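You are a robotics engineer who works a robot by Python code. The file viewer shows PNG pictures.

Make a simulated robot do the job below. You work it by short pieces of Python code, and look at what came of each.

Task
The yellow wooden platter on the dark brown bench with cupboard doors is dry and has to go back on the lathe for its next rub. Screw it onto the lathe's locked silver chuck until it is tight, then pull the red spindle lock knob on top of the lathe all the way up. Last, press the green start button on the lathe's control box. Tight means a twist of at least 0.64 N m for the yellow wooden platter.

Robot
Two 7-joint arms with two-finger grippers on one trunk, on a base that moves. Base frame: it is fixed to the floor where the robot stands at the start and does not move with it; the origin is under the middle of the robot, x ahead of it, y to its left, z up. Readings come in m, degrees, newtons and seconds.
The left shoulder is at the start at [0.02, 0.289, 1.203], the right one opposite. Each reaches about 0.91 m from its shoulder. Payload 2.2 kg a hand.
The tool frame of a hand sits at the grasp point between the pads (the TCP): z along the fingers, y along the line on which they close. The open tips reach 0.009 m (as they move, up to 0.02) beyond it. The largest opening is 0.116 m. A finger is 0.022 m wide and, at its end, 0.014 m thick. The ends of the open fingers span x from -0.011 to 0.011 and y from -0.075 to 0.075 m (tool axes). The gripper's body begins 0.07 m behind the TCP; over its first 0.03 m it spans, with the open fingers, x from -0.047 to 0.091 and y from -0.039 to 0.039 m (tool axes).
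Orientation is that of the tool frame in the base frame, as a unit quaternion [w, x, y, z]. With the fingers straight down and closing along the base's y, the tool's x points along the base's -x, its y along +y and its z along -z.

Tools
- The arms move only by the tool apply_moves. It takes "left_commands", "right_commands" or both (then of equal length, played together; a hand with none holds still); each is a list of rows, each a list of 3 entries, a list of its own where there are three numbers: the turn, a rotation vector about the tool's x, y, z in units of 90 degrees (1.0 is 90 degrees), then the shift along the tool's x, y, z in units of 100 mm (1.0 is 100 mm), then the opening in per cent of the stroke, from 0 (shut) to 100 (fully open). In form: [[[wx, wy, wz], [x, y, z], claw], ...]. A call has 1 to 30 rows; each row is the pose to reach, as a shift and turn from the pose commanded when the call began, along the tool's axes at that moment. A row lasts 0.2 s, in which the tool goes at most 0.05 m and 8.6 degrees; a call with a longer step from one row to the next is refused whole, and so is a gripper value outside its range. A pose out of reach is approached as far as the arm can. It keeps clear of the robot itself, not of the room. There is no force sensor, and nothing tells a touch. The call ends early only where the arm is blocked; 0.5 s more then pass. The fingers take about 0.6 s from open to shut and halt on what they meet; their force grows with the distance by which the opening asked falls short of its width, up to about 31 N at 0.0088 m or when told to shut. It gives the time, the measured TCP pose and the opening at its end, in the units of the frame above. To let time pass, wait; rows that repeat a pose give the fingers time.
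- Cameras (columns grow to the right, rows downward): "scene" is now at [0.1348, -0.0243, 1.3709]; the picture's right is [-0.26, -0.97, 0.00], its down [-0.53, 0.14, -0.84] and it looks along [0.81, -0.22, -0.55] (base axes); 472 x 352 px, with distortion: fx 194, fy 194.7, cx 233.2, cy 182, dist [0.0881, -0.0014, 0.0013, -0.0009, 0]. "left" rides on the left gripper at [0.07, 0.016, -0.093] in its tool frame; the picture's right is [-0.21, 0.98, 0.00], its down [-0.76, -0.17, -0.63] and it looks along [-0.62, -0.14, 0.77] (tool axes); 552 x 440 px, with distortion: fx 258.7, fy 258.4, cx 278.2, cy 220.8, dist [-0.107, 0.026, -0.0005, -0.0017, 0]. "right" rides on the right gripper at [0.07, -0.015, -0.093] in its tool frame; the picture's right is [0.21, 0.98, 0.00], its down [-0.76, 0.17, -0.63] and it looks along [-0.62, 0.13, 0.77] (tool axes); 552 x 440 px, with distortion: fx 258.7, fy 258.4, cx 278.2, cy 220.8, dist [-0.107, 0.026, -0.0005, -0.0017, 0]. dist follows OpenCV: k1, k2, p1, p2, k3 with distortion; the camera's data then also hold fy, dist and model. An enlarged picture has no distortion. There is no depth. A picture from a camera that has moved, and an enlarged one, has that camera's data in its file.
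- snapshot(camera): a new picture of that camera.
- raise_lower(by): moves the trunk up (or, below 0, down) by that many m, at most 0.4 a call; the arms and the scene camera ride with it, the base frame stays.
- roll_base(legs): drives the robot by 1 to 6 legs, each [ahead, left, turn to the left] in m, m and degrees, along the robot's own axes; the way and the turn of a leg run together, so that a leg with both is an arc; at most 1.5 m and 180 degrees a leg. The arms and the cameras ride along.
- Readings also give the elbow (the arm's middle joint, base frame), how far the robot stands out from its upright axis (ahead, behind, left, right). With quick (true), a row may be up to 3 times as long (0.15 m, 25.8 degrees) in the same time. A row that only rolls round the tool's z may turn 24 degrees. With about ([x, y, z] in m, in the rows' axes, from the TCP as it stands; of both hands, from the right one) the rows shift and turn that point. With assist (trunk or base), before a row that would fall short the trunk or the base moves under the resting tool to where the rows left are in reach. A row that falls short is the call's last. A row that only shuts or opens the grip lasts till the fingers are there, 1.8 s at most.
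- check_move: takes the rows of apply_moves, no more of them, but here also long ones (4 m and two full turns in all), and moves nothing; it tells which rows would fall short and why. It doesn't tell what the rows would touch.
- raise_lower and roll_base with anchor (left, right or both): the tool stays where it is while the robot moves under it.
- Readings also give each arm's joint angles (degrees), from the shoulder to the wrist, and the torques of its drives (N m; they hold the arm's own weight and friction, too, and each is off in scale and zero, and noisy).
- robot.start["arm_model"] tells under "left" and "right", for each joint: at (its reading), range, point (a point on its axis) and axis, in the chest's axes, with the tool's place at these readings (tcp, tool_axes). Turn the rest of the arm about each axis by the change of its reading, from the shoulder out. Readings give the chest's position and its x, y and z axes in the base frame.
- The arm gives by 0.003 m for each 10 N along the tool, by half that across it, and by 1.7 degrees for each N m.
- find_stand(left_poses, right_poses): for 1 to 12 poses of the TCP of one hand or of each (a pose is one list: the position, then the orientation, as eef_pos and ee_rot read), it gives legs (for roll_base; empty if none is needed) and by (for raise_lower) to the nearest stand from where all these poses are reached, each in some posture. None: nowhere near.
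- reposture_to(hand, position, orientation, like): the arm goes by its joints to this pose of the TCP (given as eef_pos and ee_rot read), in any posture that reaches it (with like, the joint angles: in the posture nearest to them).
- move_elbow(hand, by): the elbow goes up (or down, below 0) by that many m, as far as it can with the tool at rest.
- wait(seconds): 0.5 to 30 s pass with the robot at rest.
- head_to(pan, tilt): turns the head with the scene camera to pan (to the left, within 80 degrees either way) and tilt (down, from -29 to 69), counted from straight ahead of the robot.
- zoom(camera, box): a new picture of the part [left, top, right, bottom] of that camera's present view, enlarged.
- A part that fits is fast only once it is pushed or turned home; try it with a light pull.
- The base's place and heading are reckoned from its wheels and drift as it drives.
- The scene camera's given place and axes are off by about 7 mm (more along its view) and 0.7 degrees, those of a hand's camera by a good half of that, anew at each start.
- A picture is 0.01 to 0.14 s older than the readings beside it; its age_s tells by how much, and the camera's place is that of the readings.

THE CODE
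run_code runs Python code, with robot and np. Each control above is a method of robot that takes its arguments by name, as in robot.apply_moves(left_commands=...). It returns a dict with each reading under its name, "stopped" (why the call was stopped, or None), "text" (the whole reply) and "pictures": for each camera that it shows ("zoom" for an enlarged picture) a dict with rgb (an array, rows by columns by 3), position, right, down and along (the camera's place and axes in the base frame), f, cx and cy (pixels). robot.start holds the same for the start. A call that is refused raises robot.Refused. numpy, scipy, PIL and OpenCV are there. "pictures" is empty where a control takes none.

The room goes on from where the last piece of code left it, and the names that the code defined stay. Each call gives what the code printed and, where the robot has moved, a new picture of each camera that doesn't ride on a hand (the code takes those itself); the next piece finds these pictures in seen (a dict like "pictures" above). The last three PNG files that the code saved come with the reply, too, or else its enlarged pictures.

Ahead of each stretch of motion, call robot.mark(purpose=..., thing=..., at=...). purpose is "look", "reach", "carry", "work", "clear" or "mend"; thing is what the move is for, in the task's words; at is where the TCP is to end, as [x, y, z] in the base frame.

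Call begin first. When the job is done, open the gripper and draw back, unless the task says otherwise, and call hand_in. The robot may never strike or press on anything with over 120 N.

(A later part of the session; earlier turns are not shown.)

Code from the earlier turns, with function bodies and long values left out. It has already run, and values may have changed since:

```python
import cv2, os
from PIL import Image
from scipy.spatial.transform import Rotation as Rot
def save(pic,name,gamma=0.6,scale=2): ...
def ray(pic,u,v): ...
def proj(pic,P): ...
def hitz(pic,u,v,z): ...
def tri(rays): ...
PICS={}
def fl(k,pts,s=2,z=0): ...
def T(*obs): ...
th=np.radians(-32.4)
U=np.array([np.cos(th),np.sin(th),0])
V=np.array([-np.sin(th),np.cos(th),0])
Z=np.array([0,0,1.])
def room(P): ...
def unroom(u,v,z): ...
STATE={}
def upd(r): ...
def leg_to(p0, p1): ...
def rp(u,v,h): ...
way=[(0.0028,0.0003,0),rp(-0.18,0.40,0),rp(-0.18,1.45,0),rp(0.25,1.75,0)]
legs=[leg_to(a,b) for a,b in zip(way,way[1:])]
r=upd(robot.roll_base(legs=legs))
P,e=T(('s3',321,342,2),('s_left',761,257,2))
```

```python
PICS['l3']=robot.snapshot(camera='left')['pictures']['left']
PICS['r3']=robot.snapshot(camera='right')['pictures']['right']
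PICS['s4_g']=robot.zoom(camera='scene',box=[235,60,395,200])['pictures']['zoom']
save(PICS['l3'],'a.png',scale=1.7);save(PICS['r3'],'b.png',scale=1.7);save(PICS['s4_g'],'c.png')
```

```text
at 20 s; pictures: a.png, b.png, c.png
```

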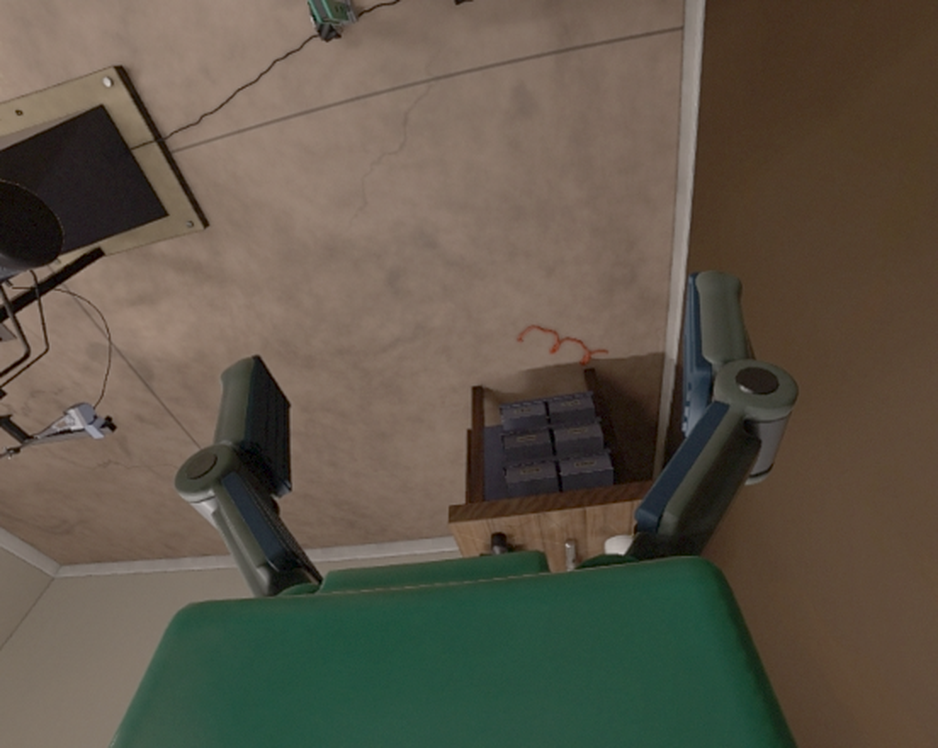

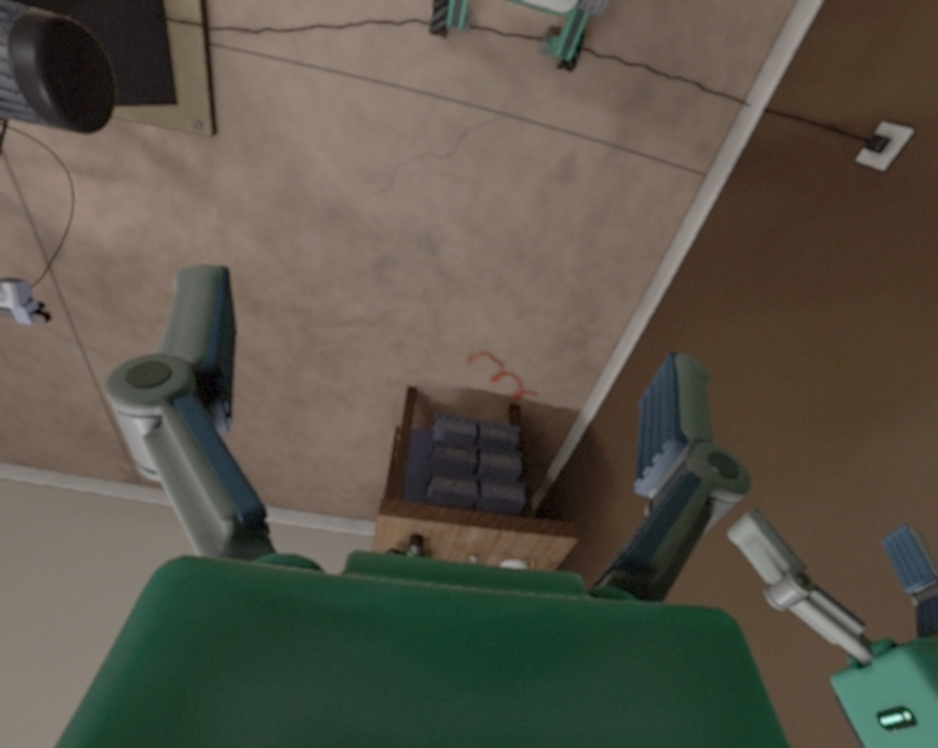

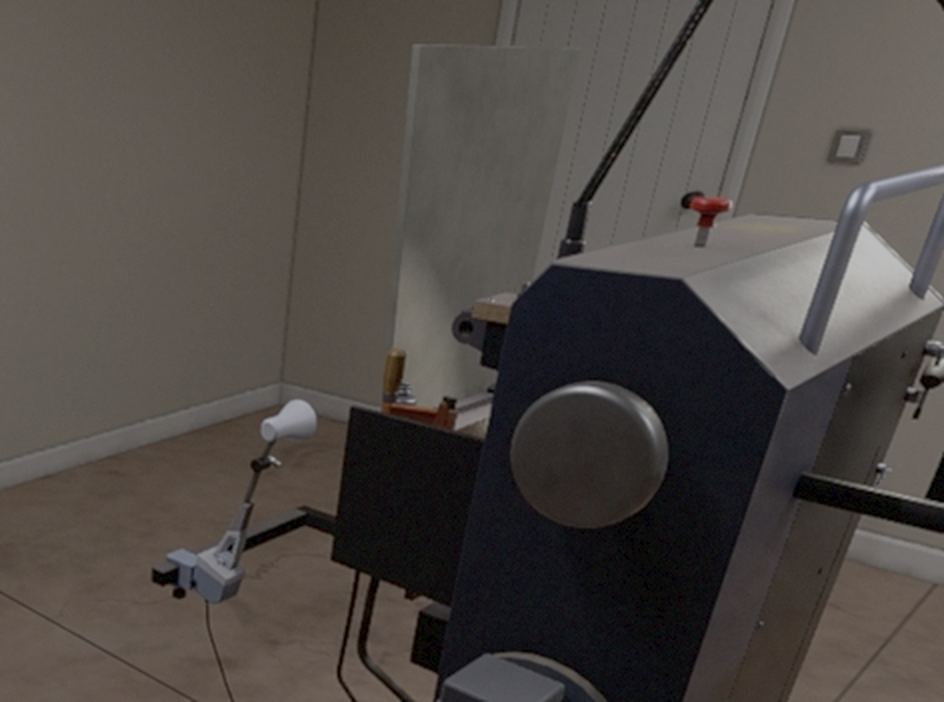

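```python
P,e=T(('l3',114,427,1.7),('r3',48,317,1.7),('s4_g',155,577,2));print('bracket end',room(P),e)
P,e=T(('l3',450,510,1.7),('r3',379,505,1.7),('s3',501,342,2));print('bench corner',room(P),e)
print('plate corners',room(hitz(PICS['l3'],207/1.7,226/1.7,0)),room(hitz(PICS['l3'],121/1.7,66/1.7,0)))
P,e=T(('s4_g',700,245,2),('r0',514,549,1.7),('l0',497,525,1.7),('z0_bench',120,385,2));print('knob base',room(P),e)
PICS['s4_k']=robot.zoom(camera='scene',box=[340,85,385,120])['pictures']['zoom'];save(PICS['s4_k'],'a.png')
```

```text
bracket end [1.2393 0.6767 0.7196] [0.004793567944536051, 0.01059139223908821, 0.006981127402904598]
bench corner [1.705  1.5902 0.8356] [0.019759621194983368, 0.01925043906399818, 0.01751134314231814]
plate corners [0.9282 0.8367 0.    ] [ 0.3955  0.8648 -0.    ]
knob base [0.6898 0.571  1.2415] [0.009912908487705397, 0.01239953160376271, 0.00836247864166559, 0.0072107852957884935]
at 20 s; pictures: a.png
```

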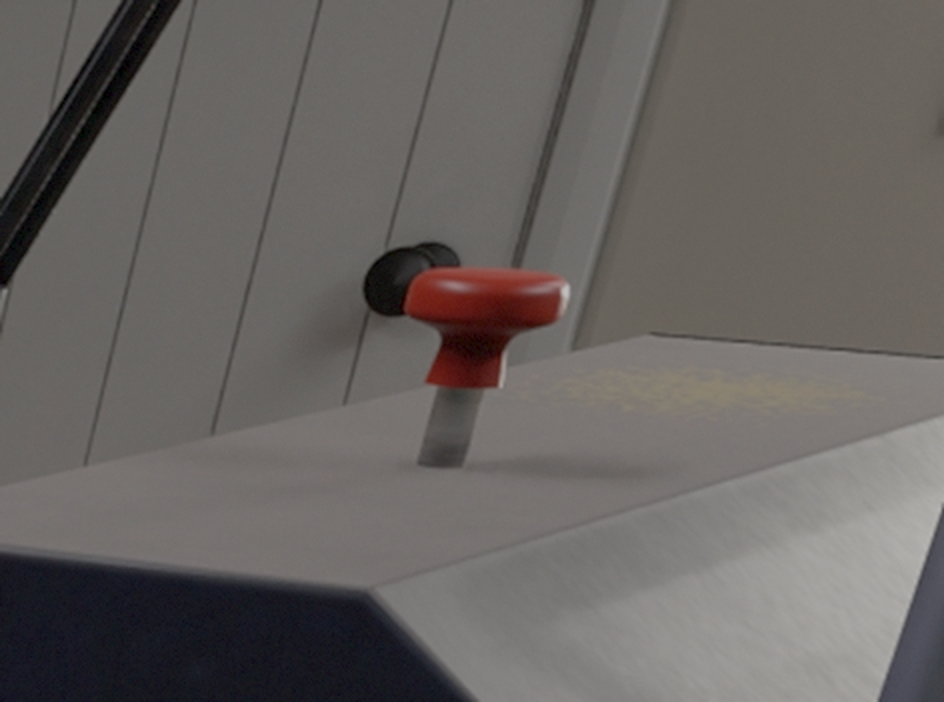

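```python
AM=robot.start['arm_model']
def fk(hand,q,full=False):
    m=AM[hand];R=np.eye(3);t=np.zeros(3);pts=[];axs=[]
    for i in range(7):
        a=np.array(m['axis'][i]);a=a/np.linalg.norm(a);p=np.array(m['point'][i])
        pts.append(R@p+t);axs.append(R@a)
        Ri=Rot.from_rotvec(a*np.radians(q[i]-m['at'][i])).as_matrix()
        t=R@(p-Ri@p)+t;R=R@Ri
    P=R@np.array(m['tcp'])+t;A=R@np.array(m['tool_axes']).T
    return (P,A,np.array(pts),np.array(axs)) if full else (P,A)
def q2R(q): return Rot.from_quat([q[1],q[2],q[3],q[0]]).as_matrix()
def R2q(R): x=Rot.from_matrix(R).as_quat();return [float(x[3]),float(x[0]),float(x[1]),float(x[2])]
def chest(): return np.array(STATE['chest position']),np.array(STATE['chest axes']).T
c,C=chest();print(C)
for h in['left','right']:
    P,A=fk(h,STATE[h+'_joint angles']);print(c+C@P,STATE[h+'_eef_pos'],c+C.T@P)
    P,A,pts,axs=fk(h,[0]*7,True);print(P,A,pts,axs,sep='\n')
from scipy.optimize import least_squares
def ik(hand,P,A,q0,w=0.002,margin=3):
    rg=np.array(AM[hand]['range']);lo=rg[:,0]+margin;hi=rg[:,1]-margin
    q0=np.clip(np.array(q0,float),lo+1e-3,hi-1e-3)
    def f(q):
        p,a=fk(hand,q)
        return np.r_[(p-P)*10,Rot.from_matrix(a@A.T).as_rotvec()*2,w*np.radians(q-q0)*5]
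    s=least_squares(f,q0,bounds=(lo,hi),x_scale=30)
    return s.x,np.linalg.norm(s.fun[:3])/10,np.degrees(np.linalg.norm(s.fun[3:6])/2)
```

```text
[[ 0.8313  0.5557  0.0025]
 [-0.5557  0.8314 -0.0009]
 [-0.0025 -0.0006  1.    ]]
[1.6117 1.2575 1.4861] [1.6149, 1.256, 1.4842] [1.406  1.7337 1.4882]
[ 0.0191  0.2884 -0.9063]
[[-1.      0.0001  0.0029]
 [ 0.0001  1.      0.0004]
 [-0.0029  0.0004 -1.    ]]
[[ 0.0166  0.2151  0.0012]
 [ 0.0166  0.2881  0.0013]
 [ 0.0169  0.2881 -0.108 ]
 [-0.0137  0.2882 -0.3628]
 [ 0.0179  0.2882 -0.4703]
 [ 0.0185  0.2883 -0.6987]
 [ 0.0187  0.2884 -0.7537]]
[[ 0.     -1.     -0.0004]
 [ 1.      0.      0.0028]
 [-0.0028 -0.0004  1.    ]
 [ 0.      1.      0.0004]
 [-0.0029 -0.0004  1.    ]
 [-0.     -1.     -0.0004]
 [-0.0029 -0.0004  1.    ]]
[1.3547 1.094  1.524 ] [1.3583, 1.0917, 1.5228] [1.4587 1.4336 1.5256]
[ 0.0191 -0.2888 -0.9066]
[[-1.     -0.0001  0.0027]
 [-0.0001  1.      0.0003]
 [-0.0027  0.0003 -1.    ]]
[[ 0.0166 -0.2161  0.001 ]
 [ 0.0166 -0.2891  0.0009]
 [ 0.0169 -0.289  -0.1082]
 [-0.0137 -0.289  -0.3631]
 [ 0.018  -0.2889 -0.4705]
 [ 0.0185 -0.2888 -0.699 ]
 [ 0.0187 -0.2888 -0.754 ]]
[[ 0.     -1.     -0.0004]
 [-1.      0.     -0.0029]
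 [ 0.0029  0.0003 -1.    ]
 [ 0.      1.      0.0003]
 [ 0.0028  0.0004 -1.    ]
 [ 0.     -1.     -0.0003]
 [ 0.0027  0.0003 -1.    ]]
at 20 s; pictures: none, as the robot has not moved
```

```python
A=np.array([[0,1,0],[0,0,1],[1,0,0]],float).T
print(ik('right',np.array([0.62,-0.22,-0.31]),A,[10,15,10,90,0,-10,-80]))
def base(): return tuple(STATE['robot x, y, heading'])
way=[base(),rp(1.0,1.62,0),rp(1.5,1.12,15),rp(2.21,0.95,90)]
legs=[leg_to(a,b) for a,b in zip(way,way[1:])];print(legs)
robot.mark(purpose="reach",thing="yellow wooden platter",at=[2.90,0.05,0.89])
robot.head_to(pan=-15,tilt=38)
r=upd(robot.roll_base(legs=legs));print(r['text'])
PICS['s5']=robot.snapshot(camera='scene')['pictures']['scene'];save(PICS['s5'],'a.png')
```

```text
(array([  60.8139,   37.9001,   77.4606,   97.747 ,  141.4272,  -71.1953,
       -153.366 ]), np.float64(9.966544517703209e-06), np.float64(0.007620107575627876))
[[0.7506813014474162, -0.12017121482067664, 1.3000000000000043], [0.43169109719629156, -0.5625907910958663, 15.0], [0.31969088131447787, -0.7168656382887477, 75.0]]
t: 33.8
left_eef_pos: [2.4966, 0.0776, 1.4838]
left_ee_rot: [-0.001, -0.485, 0.875, 0.0]
left_finger_gap: 0.1143
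left_joint angles: [159.0, 9.0, 43.4, 55.1, -22.6, -113.4, 30.5]
left_joint torques: [19.92, 2.21, 1.63, -7.68, -0.29, -0.06, -0.02]
left_elbow: [2.2396, -0.0724, 1.533]
right_eef_pos: [2.6701, -0.1744, 1.5229]
right_ee_rot: [0.001, -0.485, 0.875, 0.003]
right_finger_gap: 0.1145
right_joint angles: [169.9, 5.7, 52.4, 62.0, -12.8, -115.2, 46.1]
right_joint torques: [9.05, 3.96, 2.34, -6.35, 0.04, -0.13, -0.11]
right_elbow: [2.7333, -0.4628, 1.5583]
trunk travel left (down, up): [-0.346, 0.144]
robot x, y, heading: [2.4261, -0.3938, 58.2]
stands out: [0.491, 0.299, 0.408, 0.383]
chest position: [2.4239, -0.3881, 1.2033]
chest axes: [[0.5288, 0.8488, -0.0029], [-0.8488, 0.5288, -0.0003], [0.0013, 0.0026, 1.0]]
head pan, tilt: [-15.1, 38.0]
cut short: leg 3
at 34 s; pictures: scene, a.png
```

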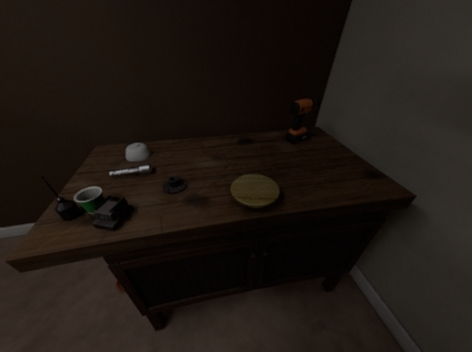

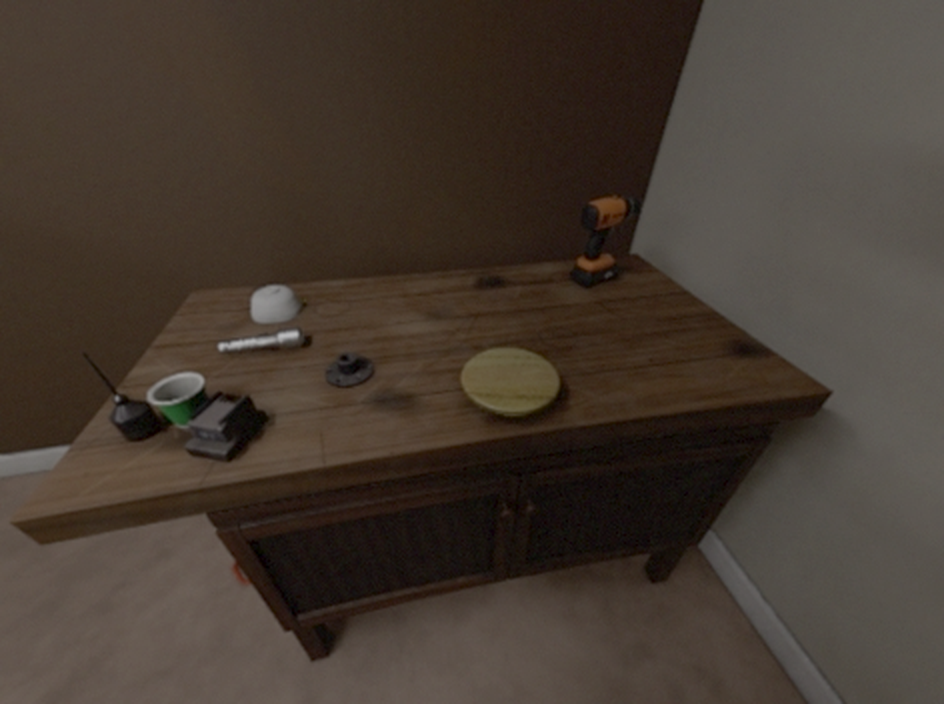

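```python
print(r['stopped'],[k for k in r.keys()])
PICS['s5_pl']=robot.zoom(camera='scene',box=[215,162,295,222])['pictures']['zoom']
PICS['r5']=robot.snapshot(camera='right')['pictures']['right']
PICS['l5']=robot.snapshot(camera='left')['pictures']['left']
save(PICS['s5_pl'],'a.png');save(PICS['r5'],'b.png',scale=1.7);save(PICS['l5'],'c.png',scale=1.7)
```

```text
None ['stopped', 'text', 't', 'left_eef_pos', 'left_ee_rot', 'left_finger_gap', 'left_joint angles', 'left_joint torques', 'left_elbow', 'right_eef_pos', 'right_ee_rot', 'right_finger_gap', 'right_joint angles', 'right_joint torques', 'right_elbow', 'trunk travel left (down, up)', 'robot x, y, heading', 'stands out', 'chest position', 'chest axes', 'head pan, tilt', 'cut short', 'pictures']
at 34 s; pictures: a.png, b.png, c.png
```

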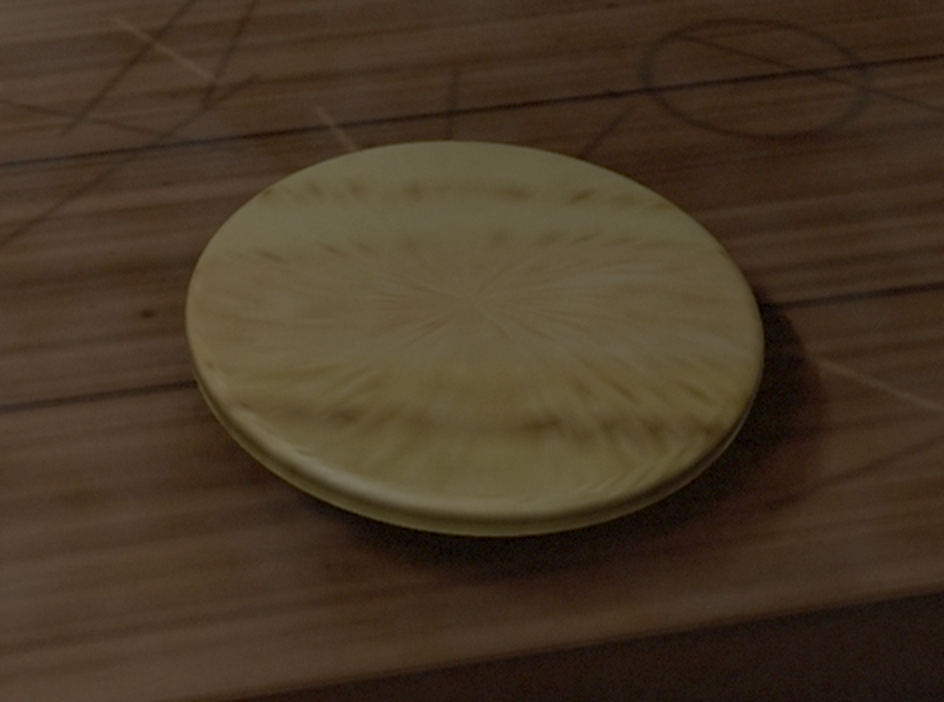

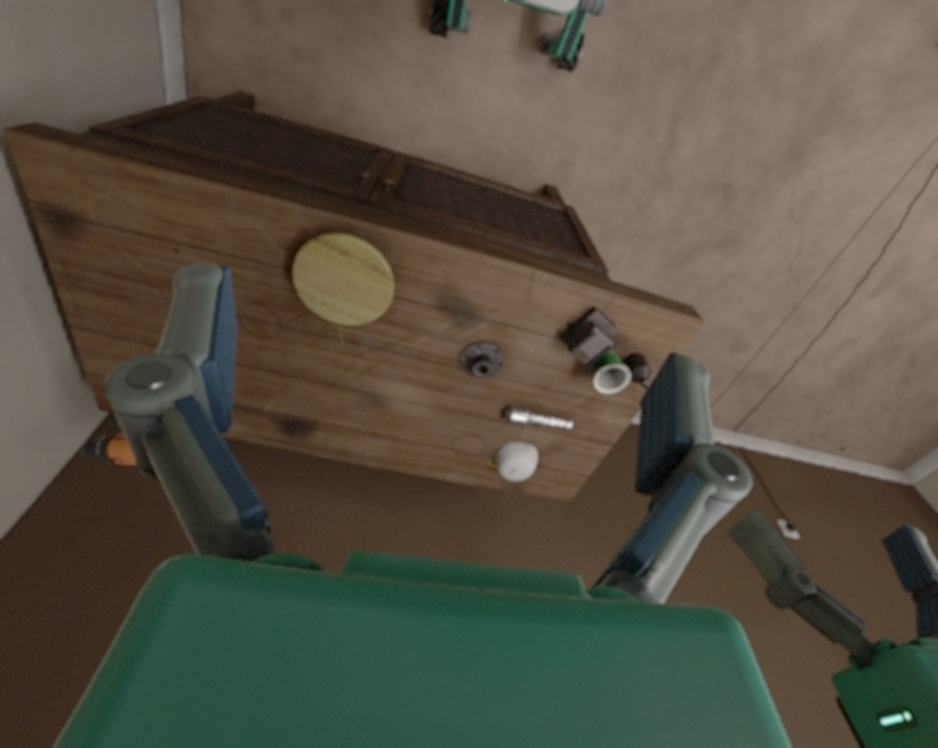

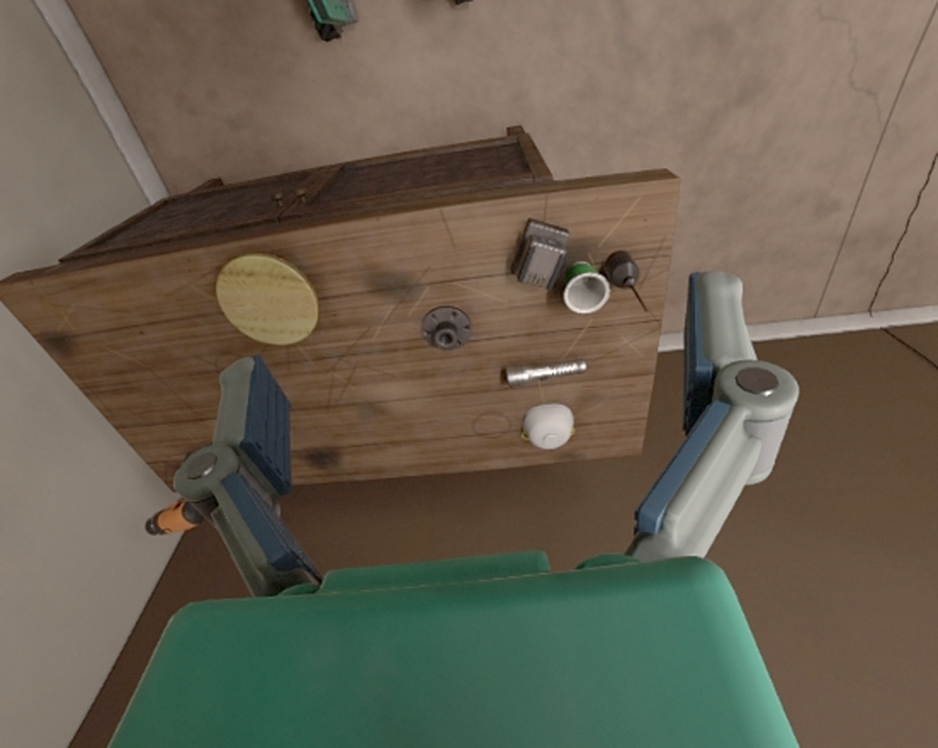

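```python
print(r['cut short'])
PICS['r5_pl']=robot.zoom(camera='right',box=[156,127,248,201])['pictures']['zoom']
PICS['l5_pl']=robot.zoom(camera='left',box=[111,139,203,213])['pictures']['zoom']
save(PICS['r5_pl'],'a.png',scale=1.7);save(PICS['l5_pl'],'b.png',scale=1.7)
P1,e=T(('s5',12,521,2),('l5',680,178,1.7),('r5',702,320,1.7));print('FL',P1,room(P1),e)
P2,e=T(('s5',831,392,2),('r5',5,131,1.7));print('FR',P2,room(P2),e)
P3,e=T(('s5',192,291,2),('l5',641,453,1.7),('r5',571,500,1.7));print('BL',P3,room(P3),e)
```

```text
leg 3
FL [2.3294 0.4067 0.8145] [1.7488 1.5915 0.8145] [0.0018134545630062418, 0.00044110687422277796, 0.002208402868471054]
FR [ 3.4263 -0.4037  0.8302] [3.1092 1.495  0.8302] [0.0019514808785884405, 0.001951480878588468]
BL [2.7403 0.9653 0.8216] [1.7964 2.2834 0.8216] [0.004787418502026973, 0.004396936433521898, 0.0023003536615556226]
at 34 s; pictures: a.png, b.png
```

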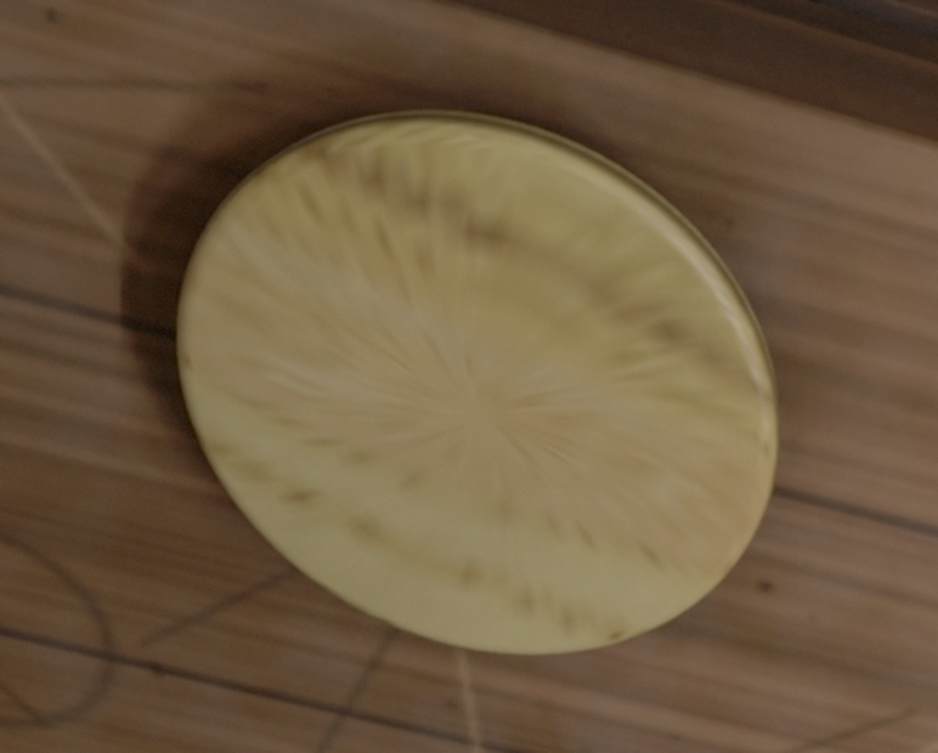

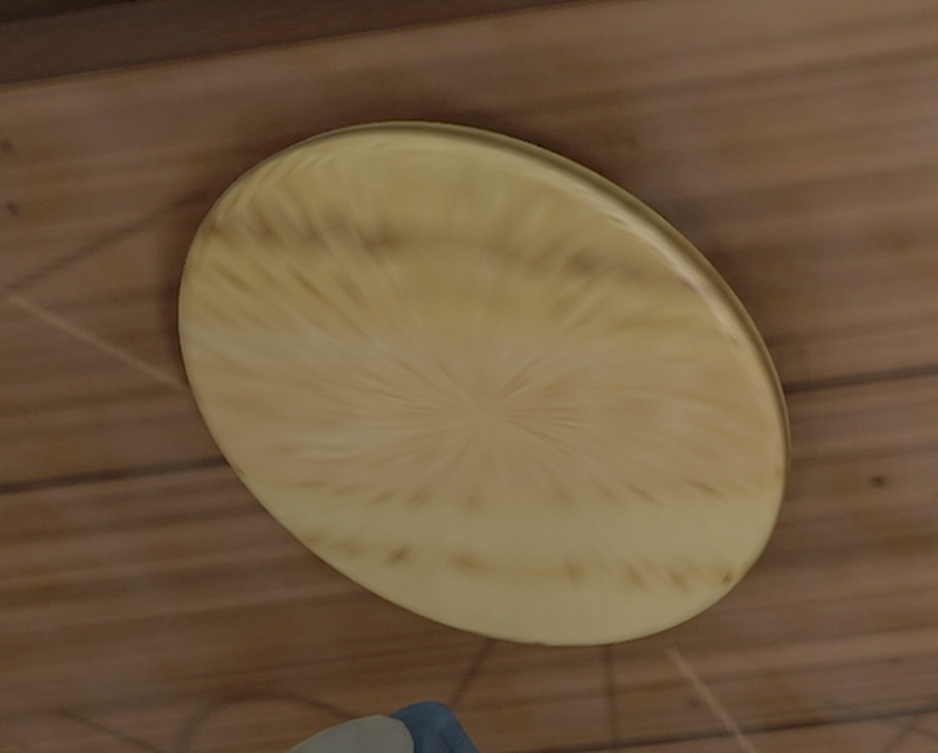

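```python
Pc,e=T(('r5_pl',483,413,1.7),('l5_pl',487,412,1.7),('s5_pl',474,299,2));print('centre',Pc,e)
Pk,e=T(('r5_pl',765,586,1.7),('l5_pl',878,481,1.7),('s5_pl',147,314,2));print('bench knot',Pk,e)
Pr,e=T(('r5_pl',615,636,1.7),('l5_pl',727,579,1.7),('s5_pl',268,192,2));print('rim mark',Pr,e,np.linalg.norm((Pr-Pc)[:2]))
def circ(P):
    P=np.array(P)[:,:2];A=np.c_[2*P,np.ones(len(P))];s=np.linalg.lstsq(A,(P**2).sum(1),rcond=None)[0]
    return s[:2],np.sqrt(s[2]+s[:2]@s[:2])
zt=Pc[2]
print(circ([hitz(PICS['s5_pl'],u/2,v/2,zt) for u,v in [(186,315),(268,188),(450,141),(640,182),(764,335),(720,445),(490,515),(310,470)]]))
print(circ([hitz(PICS['r5_pl'],u/1.7,v/1.7,zt) for u,v in [(178,345),(290,571),(530,654),(720,581),(772,420),(690,232),(430,118),(270,165)]]))
print(circ([hitz(PICS['l5_pl'],u/1.7,v/1.7,zt) for u,v in [(179,315),(300,540),(580,645),(740,583),(784,440),(690,260),(400,129),(250,180)]]))
e1=hitz(PICS['s5_pl'],250/2,700/2,Pk[2]);e2=hitz(PICS['s5_pl'],940/2,588/2,Pk[2]);print(e1,e2)
ed=(e2-e1)/np.linalg.norm(e2-e1);nb=np.array([-ed[1],ed[0],0]);print(nb,np.degrees(np.arctan2(nb[1],nb[0])),(Pc-e1)@nb)
c,C=chest();print('chest frame',C.T@(Pc-c),C.T@nb)
```

```text
centre [3.0014 0.0443 0.8747] [0.0013360914890671145, 0.0012836431291233406, 0.0005347239980284922]
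bench knot [2.9623 0.1579 0.828 ] [0.0012611300354273863, 0.0021010600230750775, 0.002050272947078457]
rim mark [3.0027 0.1362 0.8722] [0.0012859074990528765, 0.0020023518666669807, 0.0019255430013059777] 0.09195069425377825
(array([2.9968, 0.0412]), np.float64(0.09540349268836297))
(array([3.0006, 0.0409]), np.float64(0.0956228449574021))
(array([3.0008, 0.0448]), np.float64(0.09534011554057724))
[2.8525 0.0099 0.828 ] [ 3.0351 -0.1191  0.828 ]
[0.5768 0.8169 0.    ] 54.77266901983463 0.1140048350890845
chest frame [ 0.6733 -0.2614 -0.3268] [ 0.9984 -0.0576  0.0029]
at 34 s; pictures: none, as the robot has not moved
```

```python
from scipy.spatial.transform import Slerp
def pose(h): return np.array(STATE[h+'_eef_pos']),q2R(STATE[h+'_ee_rot'])
def frame(z,y):
    z=np.array(z,float);z/=np.linalg.norm(z);y=np.array(y,float);y=y-z*(y@z);y/=np.linalg.norm(y)
    return np.c_[np.cross(y,z),y,z]
def mkrows(p0,poses,claws):
    P0,R0=p0;rows=[]
    if np.isscalar(claws): claws=[claws]*len(poses)
    for (P,R),cl in zip(poses,claws):
        w=Rot.from_matrix(R0.T@R).as_rotvec()/(np.pi/2);s=R0.T@(P-P0)*10
        rows.append([[float(x) for x in w],[float(x) for x in s],float(cl)])
    return rows
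def ease(n,a=0.25):
    # trapezoid speed profile, n steps
    t=(np.arange(n)+0.5)/n;v=np.minimum(1,np.minimum(t,1-t)/a+0.15);s=np.cumsum(v);return s/s[-1]
def path(p0,p1,n,via=None,a=0.2):
    sl=Slerp([0,1],Rot.from_matrix([p0[1],p1[1]]));out=[]
    for s in ease(n,a):
        s=min(s,1.0)
        P=p0[0]*(1-s)+p1[0]*s if via is None else (1-s)**2*p0[0]+2*s*(1-s)*np.array(via)+s*s*p1[0]
        out.append((P,sl(s).as_matrix()))
    return out
def steps(p0,poses):
    ps=[p0]+list(poses)
    return max(np.linalg.norm(b[0]-a[0]) for a,b in zip(ps,ps[1:])),max(np.degrees(Rot.from_matrix(a[1].T@b[1]).magnitude()) for a,b in zip(ps,ps[1:]))
PC=np.array([3.0005,0.043,0.873]);RAD=0.0955
Rg=frame(nb,Z)
pre=(PC-nb*(RAD+0.075)+Z*(-0.008),Rg)
p0=pose('right')
via=c+C@np.array([0.52,-0.25,0.15])
ps=path(p0,pre,22,via);print(steps(p0,ps))
rows=mkrows(p0,ps,np.linspace(100,40,22))
ck=robot.check_move(right_commands=rows);print(ck['text'])
q=np.array(STATE['right_joint angles'])
for P,R in ps:
    q,ep,er=ik('right',C.T@(P-c),C.T@R,q);print(np.round(q),round(ep,4),round(er,2))
```

```text
(np.float64(0.04660561342935004), np.float64(6.454876059545298))
right hand would fall short: row 16, 17, 18, 19, 20, 21, 22 (row 16: joint 4, 5, 7 at its end (1 is at the shoulder); short by 0.033 m and 5.0 degrees; another posture of the arm reaches the last pose; with assist the robot looks for a place from which the rows are in reach)
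[ 167.   10.   58.   65.  -18. -112.   51.] 0.0026 1.13
[ 167.   11.   58.   68.  -19. -109.   52.] 0.0 0.0
[ 167.   15.   57.   73.  -22. -103.   54.] 0.0 0.0
[167.  20.  57.  80. -25. -96.  58.] 0.0 0.0
[167.  25.  56.  87. -29. -87.  62.] 0.0 0.0
[167.  29.  55.  94. -34. -79.  67.] 0.0 0.0
[167.  33.  53. 101. -39. -70.  72.] 0.0 0.0
[167.  37.  51. 108. -46. -62.  79.] 0.0 0.0
[167.  40.  48. 115. -54. -54.  87.] 0.0 0.0
[167.  43.  44. 121. -65. -45.  98.] 0.0 0.0
[167.  44.  38. 127. -80. -37. 113.] 0.0 0.0
[ 162.   47.   38.  133. -103.  -37.  133.] 0.0 0.0
[ 152.   52.   41.  137. -125.  -42.  151.] 0.0 0.0
[ 140.   56.   44.  140. -145.  -49.  164.] 0.0 0.0
[ 121.   60.   54.  141. -160.  -58.  169.] 0.0029 0.38
[  34.   53.  144.  140. -161.  -70.  127.] 0.006 4.39
[  29.   55.  144.  137. -161.  -63.  130.] 0.0156 12.24
[  25.   55.  144.  133. -161.  -56.  132.] 0.0239 20.11
[  20.   54.  144.  127. -161.  -48.  132.] 0.0305 27.37
[  17.   53.  144.  122. -161.  -39.  131.] 0.0345 32.61
[  14.   51.  144.  117. -161.  -31.  128.] 0.0368 35.9
[  12.   50.  144.  113. -161.  -24.  126.] 0.0382 37.48
at 34 s; pictures: scene
```

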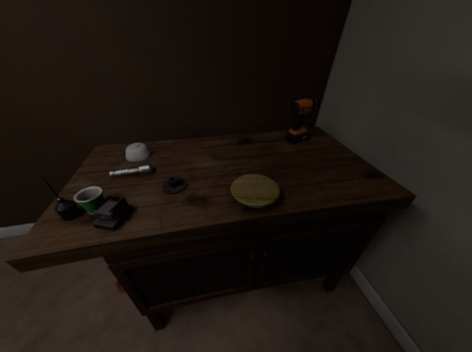

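```python
def ik_fix(hand,P,A,q0,idx,val):
    rg=np.array(AM[hand]['range'],float);free=[i for i in range(7) if i!=idx]
    def full(x): q=np.zeros(7);q[free]=x;q[idx]=val;return q
    def f(x):
        p,a=fk(hand,full(x));return np.r_[(p-P)*10,Rot.from_matrix(a@A.T).as_rotvec()*2]
    x0=np.clip(np.array(q0,float)[free],rg[free,0]+.1,rg[free,1]-.1)
    s=least_squares(f,x0,bounds=(rg[free,0],rg[free,1]),x_scale=30)
    return full(s.x),np.linalg.norm(s.fun)
q0=np.array(STATE['right_joint angles'])
Pl,Al=C.T@(pre[0]-c),C.T@pre[1];print(Pl)
for q2 in [0,10,20,30,45]:
  for seed in ([0,q2,10,100,-10,-10,-80],[0,q2,10,100,90,-10,-170],[0,q2,10,100,-90,-10,0],[0,q2,10,100,150,-10,120]):
    q,e=ik_fix('right',Pl,Al,seed,1,q2)
    if e<1e-3: print(np.round(q),fk('right',q,True)[2][3])
```

```text
[ 0.5016 -0.2515 -0.3369]
[  86.   20.   25.  113.  162. -108. -120.] [ 0.3607 -0.4013 -0.0489]
[  86.   20.   25.  113.  162. -108. -120.] [ 0.3607 -0.4013 -0.0489]
[  80.   30.   36.  113.  152. -103. -132.] [ 0.3317 -0.4551 -0.0805]
[  80.   30.   36.  113.  152. -103. -132.] [ 0.3317 -0.4551 -0.0805]
[  55.   45.   70.  113.  134.  -87. -153.] [ 0.2385 -0.5256 -0.1673]
[  55.   45.   70.  113.  134.  -87. -153.] [ 0.2385 -0.5256 -0.1673]
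[  55.   45.   70.  113.  134.  -87. -153.] [ 0.2385 -0.5256 -0.1673]
at 34 s; pictures: none, as the robot has not moved
```

```python
rng=np.random.default_rng(0)
def allsol(hand,P,A,q3s,n=12):
    rg=np.array(AM[hand]['range'],float);out=[]
    for q3 in q3s:
        found=[]
        for k in range(n):
            seed=rng.uniform(rg[:,0],rg[:,1]);seed[3]=100
            q,e=ik_fix(hand,P,A,seed,2,q3)
            if e<1e-3 and not any(np.abs(q-f).max()<2 for f in found): found.append(q)
        out+=found
    return out
for name,A_ in (('y up',Al),('y down',Al@np.diag([-1,-1,1]))):
    print(name)
    for q in allsol('right',Pl,A_,[70,90,105,120,135,145]): print(np.round(q),fk('right',q,True)[2][3])
```

```text
y up
[ 55.  45.  70. 113. -46.  87.  27.] [ 0.2398 -0.5251 -0.1662]
[  55.   45.   70.  113.  134.  -87. -153.] [ 0.2397 -0.5252 -0.1662]
[ 39.  47.  90. 113. -52.  78.  19.] [ 0.1889 -0.5333 -0.2092]
[  39.   47.   90.  113.  128.  -78. -161.] [ 0.1888 -0.5333 -0.2092]
[ 27.  46. 105. 113. -56.  71.  13.] [ 0.1502 -0.5287 -0.2403]
[  27.   46.  105.  113.  124.  -71. -167.] [ 0.1501 -0.5288 -0.2403]
[ 15.  42. 120. 113. -60.  62.   8.] [ 0.1088 -0.5137 -0.272 ]
[  4.  36. 135. 113. -63.  52.   1.] [ 0.0632 -0.4833 -0.3049]
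[ -2.  29. 145. 113. -65.  44.  -4.] [ 0.0307 -0.45   -0.3267]
y down
[  55.   45.   70.  113.  -46.   87. -153.] [ 0.2398 -0.5251 -0.1662]
[ 55.  45.  70. 113. 134. -87.  27.] [ 0.2398 -0.5251 -0.1662]
[ 39.  47.  90. 113. 128. -78.  19.] [ 0.1888 -0.5333 -0.2092]
[  39.   47.   90.  113.  -52.   78. -161.] [ 0.1889 -0.5333 -0.2092]
[  27.   46.  105.  113.  -56.   71. -167.] [ 0.1502 -0.5287 -0.2403]
[ 27.  46. 105. 113. 124. -71.  13.] [ 0.1501 -0.5287 -0.2403]
[ 15.  42. 120. 113. 120. -63.   8.] [ 0.1088 -0.5137 -0.272 ]
[  4.  36. 135. 113. 117. -52.   1.] [ 0.0632 -0.4832 -0.305 ]
[ -2.  29. 145. 113. 115. -44.  -4.] [ 0.0307 -0.4499 -0.3268]
at 34 s; pictures: none, as the robot has not moved
```

```python
def strokepose(D,y,z,phi,flip,rg=0.075):
    a=np.radians(phi);zt=np.array([np.cos(a),0,-np.sin(a)])
    return np.array([D,y,z])-zt*rg,frame(zt,[0,-1 if flip else 1,0])
for (D,y,z) in [(0.60,-0.25,-0.1),(0.60,-0.25,0.0),(0.60,-0.35,-0.1)]:
    print(D,y,z)
    for q3 in (80,110):
        P,A=strokepose(D,y,z,0,True)
        q00,e=ik_fix('right',P,A,[27,46,105,113,-56,71,-80],2,q3)
        for sg in (1,-1):
            q=q00.copy()
            for phi in range(0,121,15):
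                P,A=strokepose(D,y,z,sg*phi,True)
                q,ep,er=ik('right',P,A,q)
                if ep>1e-3 or er>0.3: break
                last=(sg*phi,np.round(q))
            print('  q3',q3,'start',np.round(q00),round(e,3),'->',*last)
```

```text
0.6 -0.25 -0.1
Traceback (most recent call last):
  File "code20", line 16, in <module>
    print('  q3',q3,'start',np.round(q00),round(e,3),'->',*last)
                                                           ^^^^
NameError: name 'last' is not defined
at 34 s; pictures: none, as the robot has not moved
```

```python
def track(D,y,z,flip,q00):
    res=[]
    for sg in (1,-1):
        q=q00.copy();last=(0,np.round(q))
        for phi in range(10,131,10):
            P,A=strokepose(D,y,z,sg*phi,flip)
            q,ep,er=ik('right',P,A,q,margin=2)
            if ep>1e-3 or er>0.3: break
            last=(sg*phi,np.round(q))
        res.append(last)
    return res
for flip in (True,False):
  for (D,y,z) in [(0.63,-0.25,-0.1),(0.63,-0.25,0.0),(0.62,-0.40,-0.1),(0.62,-0.12,-0.1)]:
    P,A=strokepose(D,y,z,0,flip)
    for q00 in allsol('right',P,A,[100],n=10):
        print(flip,D,y,z,np.round(q00),*track(D,y,z,flip,q00))
```

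```text
True 0.63 -0.25 -0.1 [ 64.  54. 100. 131. 162. -75. -91.] (0, array([ 64.,  54., 100., 131., 162., -75., -91.])) (-80, array([  56.,   15.,   90.,   39.,   80., -112.,  -25.]))
True 0.63 -0.25 -0.1 [ 64.  54. 100. 131. -18.  75.  89.] (100, array([105.,  13.,  89.,  35., 100., 113.,  23.])) (-80, array([  56.,   15.,   90.,   39., -100.,  112.,  155.]))
True 0.63 -0.25 0.0 [ 81.  55. 100. 134.  -1.  78.  84.] (90, array([114.,  17.,  92.,  42.,  99., 113.,  27.])) (-90, array([ 66.,  17.,  88.,  41., -99., 113., 153.]))
True 0.62 -0.4 -0.1 [ 63.  79. 100. 130. 159. -52. -78.] (100, array([122.,  13.,  12.,  36., 162.,  97.,  -4.])) (-80, array([  53.,   28.,   97.,   39.,   79., -112.,  -12.]))
True 0.62 -0.4 -0.1 [ 63.  79. 100. 130. -21.  52. 102.] (100, array([107.,  26.,  84.,  36., 100., 113.,  10.])) (-80, array([  53.,   28.,   97.,   39., -101.,  112.,  168.]))
True 0.62 -0.12 -0.1 [ 63.  32. 100. 126. -22.  90.  81.] (100, array([104.,  -2.,  93.,  25.,  99., 113.,  30.])) (-80, array([ 57.,   0.,  83.,  30., -96., 113., 148.]))
True 0.62 -0.12 -0.1 [ 63.  32. 100. 126. 158. -90. -99.] (10, array([  41.,   18.,  131.,  127.,  162.,  -88., -130.])) (-80, array([  57.,    0.,   83.,   30.,   84., -113.,  -32.]))
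False 0.63 -0.25 -0.1 [ 64.  54. 100. 131. -18.  75. -91.] (100, array([ 105.,   13.,   89.,   35.,  100.,  113., -157.])) (-80, array([  56.,   15.,   90.,   39., -100.,  112.,  -25.]))
False 0.63 -0.25 -0.1 [ 64.  54. 100. 131. 162. -75.  89.] (0, array([ 64.,  54., 100., 131., 162., -75.,  89.])) (-80, array([  56.,   15.,   90.,   39.,   80., -112.,  155.]))
False 0.63 -0.25 0.0 [ 81.  55. 100. 134.  -1.  78. -96.] (90, array([ 114.,   17.,   92.,   42.,   99.,  113., -153.])) (-90, array([ 66.,  17.,  88.,  41., -99., 113., -27.]))
False 0.62 -0.4 -0.1 [ 63.  79. 100. 130. -21.  52. -78.] (100, array([ 107.,   26.,   84.,   36.,  100.,  113., -170.])) (-80, array([  53.,   28.,   97.,   39., -101.,  112.,  -12.]))
False 0.62 -0.4 -0.1 [ 63.  79. 100. 130. 159. -52. 102.] (10, array([148.,  35.,  -4., 131., 162., -61., 157.])) (-80, array([  53.,   28.,   97.,   39.,   79., -112.,  168.]))
False 0.62 -0.12 -0.1 [ 63.  32. 100. 126. -22.  90. -99.] (100, array([ 104.,   -2.,   93.,   25.,   99.,  113., -150.])) (-80, array([ 57.,   0.,  83.,  30., -96., 113., -32.]))
False 0.62 -0.12 -0.1 [ 63.  32. 100. 126. 158. -90.  81.] (10, array([ 41.,  18., 131., 127., 162., -88.,  50.])) (-80, array([  57.,    0.,   83.,   30.,   84., -113.,  148.]))
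at 34 s; pictures: none, as the robot has not moved
```

```python
def simlin(hand,q0,q1,n=12):
    Pa,_=fk(hand,q0);Pb,_=fk(hand,q1);d=(Pb-Pa)/np.linalg.norm(Pb-Pa)
    for s in np.linspace(0,1,n):
        q=q0+(q1-q0)*s;P,A,pts,_=fk(hand,q,True)
        print(round(s,2),P,'dev',round(np.linalg.norm(np.cross(P-Pa,d)),3),'z',A[:,2],'elb',pts[3])
q1,e=ik_fix('right',Pl,Al,[27,46,105,113,-56,71,13],2,100);print(q1,e)
simlin('right',q0,q1)
```

```text
[ 31.1497  46.3923 100.     112.6872 -54.8716  73.3191  15.2819] 1.647518523608166e-14
0.0 [ 0.3055 -0.0956  0.3231] dev 0.0 z [ 0.0097  0.006  -0.9999] elb [ 0.0984 -0.3008  0.3569]
0.09 [ 0.398  -0.0631  0.2495] dev 0.086 z [-0.003   0.2028 -0.9792] elb [ 0.1719 -0.3229  0.33  ]
0.18 [ 0.469  -0.0295  0.1713] dev 0.156 z [-0.0099  0.4059 -0.9139] elb [ 0.2368 -0.3451  0.2871]
0.27 [0.5213 0.0014 0.0952] dev 0.211 z [ 0.0052  0.5981 -0.8014] elb [ 0.2895 -0.3672  0.2309]
0.36 [0.559  0.0246 0.0252] dev 0.252 z [ 0.0583  0.7589 -0.6486] elb [ 0.3274 -0.3891  0.165 ]
0.45 [ 0.586   0.0356 -0.0376] dev 0.277 z [ 0.1604  0.8668 -0.4722] elb [ 0.3484 -0.4109  0.0933]
0.55 [ 0.6048  0.0302 -0.0947] dev 0.285 z [ 0.3115  0.9028 -0.2966] elb [ 0.3521 -0.4323  0.0202]
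0.64 [ 0.615   0.0059 -0.1485] dev 0.272 z [ 0.4979  0.8547 -0.147 ] elb [ 0.339  -0.4533 -0.0498]
0.73 [ 0.6138 -0.0377 -0.201 ] dev 0.237 z [ 0.6926  0.72   -0.0429] elb [ 0.3105 -0.4738 -0.1128]
0.82 [ 0.5968 -0.0986 -0.2521] dev 0.179 z [0.8614 0.5079 0.009 ] elb [ 0.2694 -0.4937 -0.1654]
0.91 [ 0.5601 -0.172  -0.2991] dev 0.099 z [0.9709 0.239  0.0173] elb [ 0.219  -0.5129 -0.2049]
1.0 [ 0.5016 -0.2515 -0.3369] dev 0.0 z [ 0.9983 -0.0576  0.0029] elb [ 0.1633 -0.5313 -0.2299]
at 34 s; pictures: none, as the robot has not moved
```

```python
Pm=np.array([0.485,-0.25,-0.24])
q1,e=ik_fix('right',Pm,Al,[27,46,105,113,-56,71,13],2,100);print(q1,e)
robot.mark(purpose="reach",thing="yellow wooden platter",at=[float(x) for x in PC-nb*(RAD-0.018)-Z*0.008])
try:
    r=upd(robot.reposture_to(hand='right',position=[float(x) for x in c+C@Pm],orientation=R2q(Rg),like=[float(x) for x in q1]));print(r['text'])
    PICS['r6']=robot.snapshot(camera='right')['pictures']['right'];save(PICS['r6'],'a.png',scale=1.7)
except robot.Refused as ex: print('refused',ex)
```

```text
[ 38.2905  51.783  100.     128.8726 -44.8614  79.476    4.9149] 9.272427198296448e-10
t: 39.6
left_eef_pos: [2.4982, 0.0777, 1.4838]
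left_ee_rot: [-0.001, -0.485, 0.875, 0.0]
left_finger_gap: 0.1143
left_joint angles: [159.1, 9.1, 43.4, 55.0, -22.6, -113.5, 30.5]
left_joint torques: [19.65, 1.94, 1.63, -7.93, -0.24, -0.03, 0.01]
left_elbow: [2.2397, -0.0747, 1.5337]
right_eef_pos: [2.8925, -0.1068, 0.9638]
right_ee_rot: [0.213, 0.213, 0.673, 0.675]
right_finger_gap: 0.1145
right_joint angles: [42.0, 52.2, 96.0, 129.8, -44.2, 81.5, 6.0]
right_joint torques: [12.69, 5.38, 8.09, 6.5, -1.21, 0.05, -0.14]
right_elbow: [2.9968, -0.5257, 1.023]
trunk travel left (down, up): [-0.346, 0.144]
robot x, y, heading: [2.426, -0.3938, 58.2]
stands out: [0.498, 0.3, 0.406, 0.628]
chest position: [2.4265, -0.3891, 1.2012]
chest axes: [[0.5288, 0.8488, -0.0031], [-0.8488, 0.5288, 0.0012], [0.0027, 0.002, 1.0]]
head pan, tilt: [-15.1, 38.0]
at 40 s; pictures: scene, a.png
```

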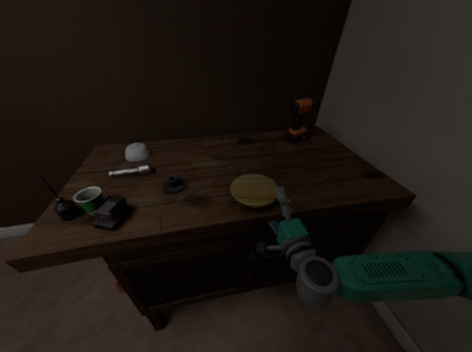

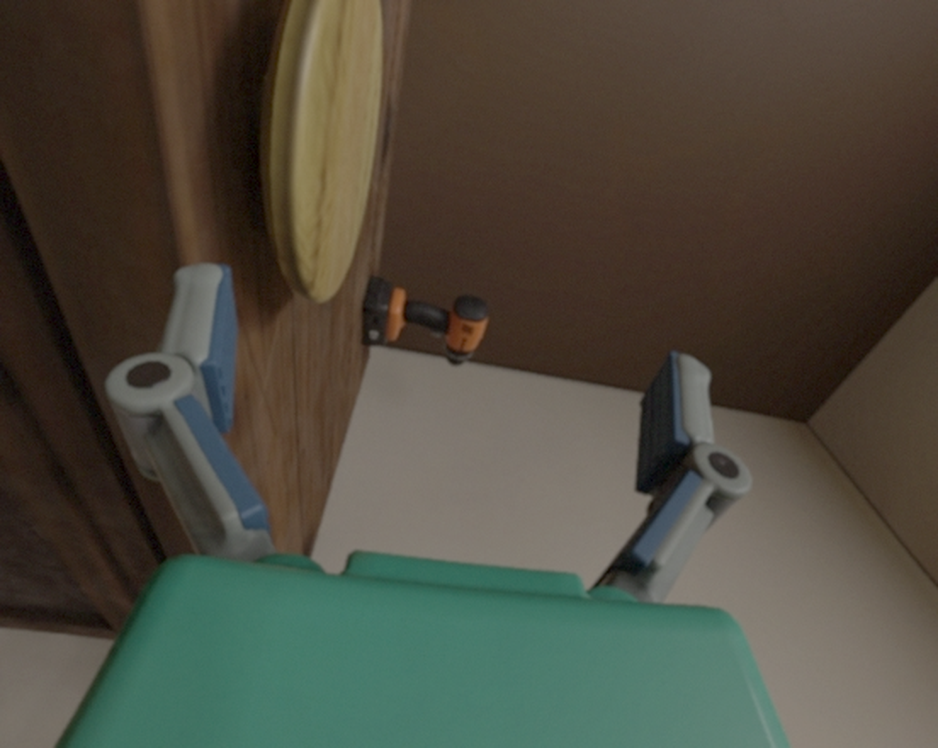

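```python
CMD={}
def move(h,poses,claws,p0=None,check=False,**kw):
    p0=p0 or CMD.get(h) or pose(h)
    rows=mkrows(p0,poses,claws)
    if check:
        t=robot.check_move(**{h+'_commands':rows})['text'];print(t);return t
    r=upd(robot.apply_moves(**{h+'_commands':rows},**kw))
    extra={k:v for k,v in r.items() if k not in BASEKEYS and k!='pictures'}
    CMD[h]=poses[-1] if not r['stopped'] and not extra else None
    P,R=pose(h)
    print('t',r['t'],'stopped',r['stopped'],extra,'| pos',P,'err',P-poses[-1][0],'rot err',np.degrees(Rot.from_matrix(R@poses[-1][1].T).as_rotvec()).round(2),'gap',r[h+'_finger_gap'],'\n q',r[h+'_joint angles'],'tau',r[h+'_joint torques'],'elbow',r[h+'_elbow'])
    return r
BASEKEYS=set(r.keys())
CMD['right']=(c+C@Pm,Rg)
pre=(PC-nb*(RAD+0.055)+Z*(-0.008),Rg)
ps=path(CMD['right'],pre,6,via=pre[0]-nb*0.035+Z*0.02)
r=move('right',ps,np.linspace(85,36,6))
PICS['r7']=robot.snapshot(camera='right')['pictures']['right'];save(PICS['r7'],'a.png',scale=1.7)
```

```text
t 41.3 stopped None {"right joints allow a turn about the tool's z of": [180.0, -280.0]} | pos [ 2.9131 -0.0821  0.8658] err [-0.0006 -0.0022  0.0008] rot err [-0.16  0.31  0.1 ] gap 0.0409 
 q [39.0, 46.4, 92.7, 111.5, -51.2, 75.6, 18.0] tau [13.88, 4.35, 8.15, 5.94, -1.14, 0.22, -0.15] elbow [2.9756, -0.5071, 0.9905]
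at 41 s; pictures: scene, a.png
```

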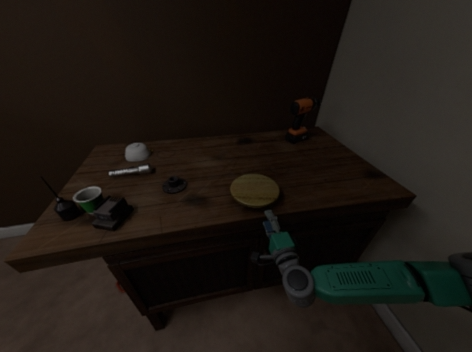

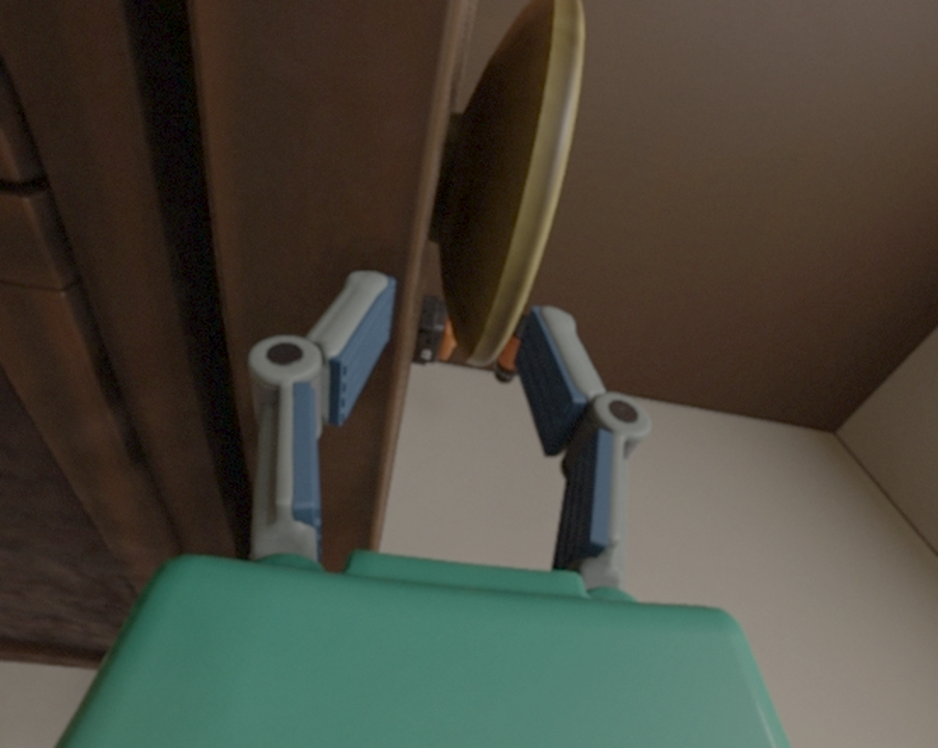

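```python
BASEKEYS|={"right joints allow a turn about the tool's z of","left joints allow a turn about the tool's z of"}
CMD['right']=pre
PICS['r7_a']=robot.zoom(camera='right',box=[180,0,400,230])['pictures']['zoom']
PICS['r7_b']=robot.zoom(camera='right',box=[195,140,375,280])['pictures']['zoom']
print({k:v for k,v in PICS['r7_a'].items() if k!='rgb'},PICS['r7_a']['rgb'].shape)
def overlay(pic,curves,name,scale=2,gamma=0.5):
    a=(255*(pic['rgb']/255.0)**gamma).astype(np.uint8)
    a=cv2.resize(a,None,fx=scale,fy=scale,interpolation=cv2.INTER_CUBIC)
    for pts,col in curves:
        uv=(proj(pic,pts)+0.5)*scale-0.5
        for u,v in uv:
            if abs(u)<5000 and abs(v)<5000: cv2.circle(a,(int(round(u)),int(round(v))),1,col,-1)
    Image.fromarray(a).save(name)
def ring(Cc,n,r,k=90):
    n=np.array(n,float);n/=np.linalg.norm(n);a=np.cross(n,[0.3,0.5,0.7]);a/=np.linalg.norm(a);b=np.cross(n,a)
    t=np.linspace(0,2*np.pi,k,endpoint=False);return np.array(Cc)+r*(np.outer(np.cos(t),a)+np.outer(np.sin(t),b))
save(PICS['r7_a'],'a.png',gamma=0.45);save(PICS['r7_b'],'b.png',gamma=0.45,scale=1.7)
overlay(PICS['r7_a'],[(ring(PC,Z,RAD),(255,0,0)),(ring(PC-Z*0.012,Z,RAD),(0,255,0)),(ring(PC-Z*0.045,Z,0.035),(0,255,255))],'c.png')
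```

```text
{'position': array([ 2.8015, -0.1166,  0.8518]), 'right': array([-0.1703,  0.1256,  0.9774]), 'down': array([ 0.2544, -0.9526,  0.1667]), 'along': array([0.952 , 0.2771, 0.1303]), 'f': 454.4, 'cx': 251.3, 'cy': 426.1, 'age_s': 0.046} (443, 552, 3)
at 41 s; pictures: a.png, b.png, c.png
```

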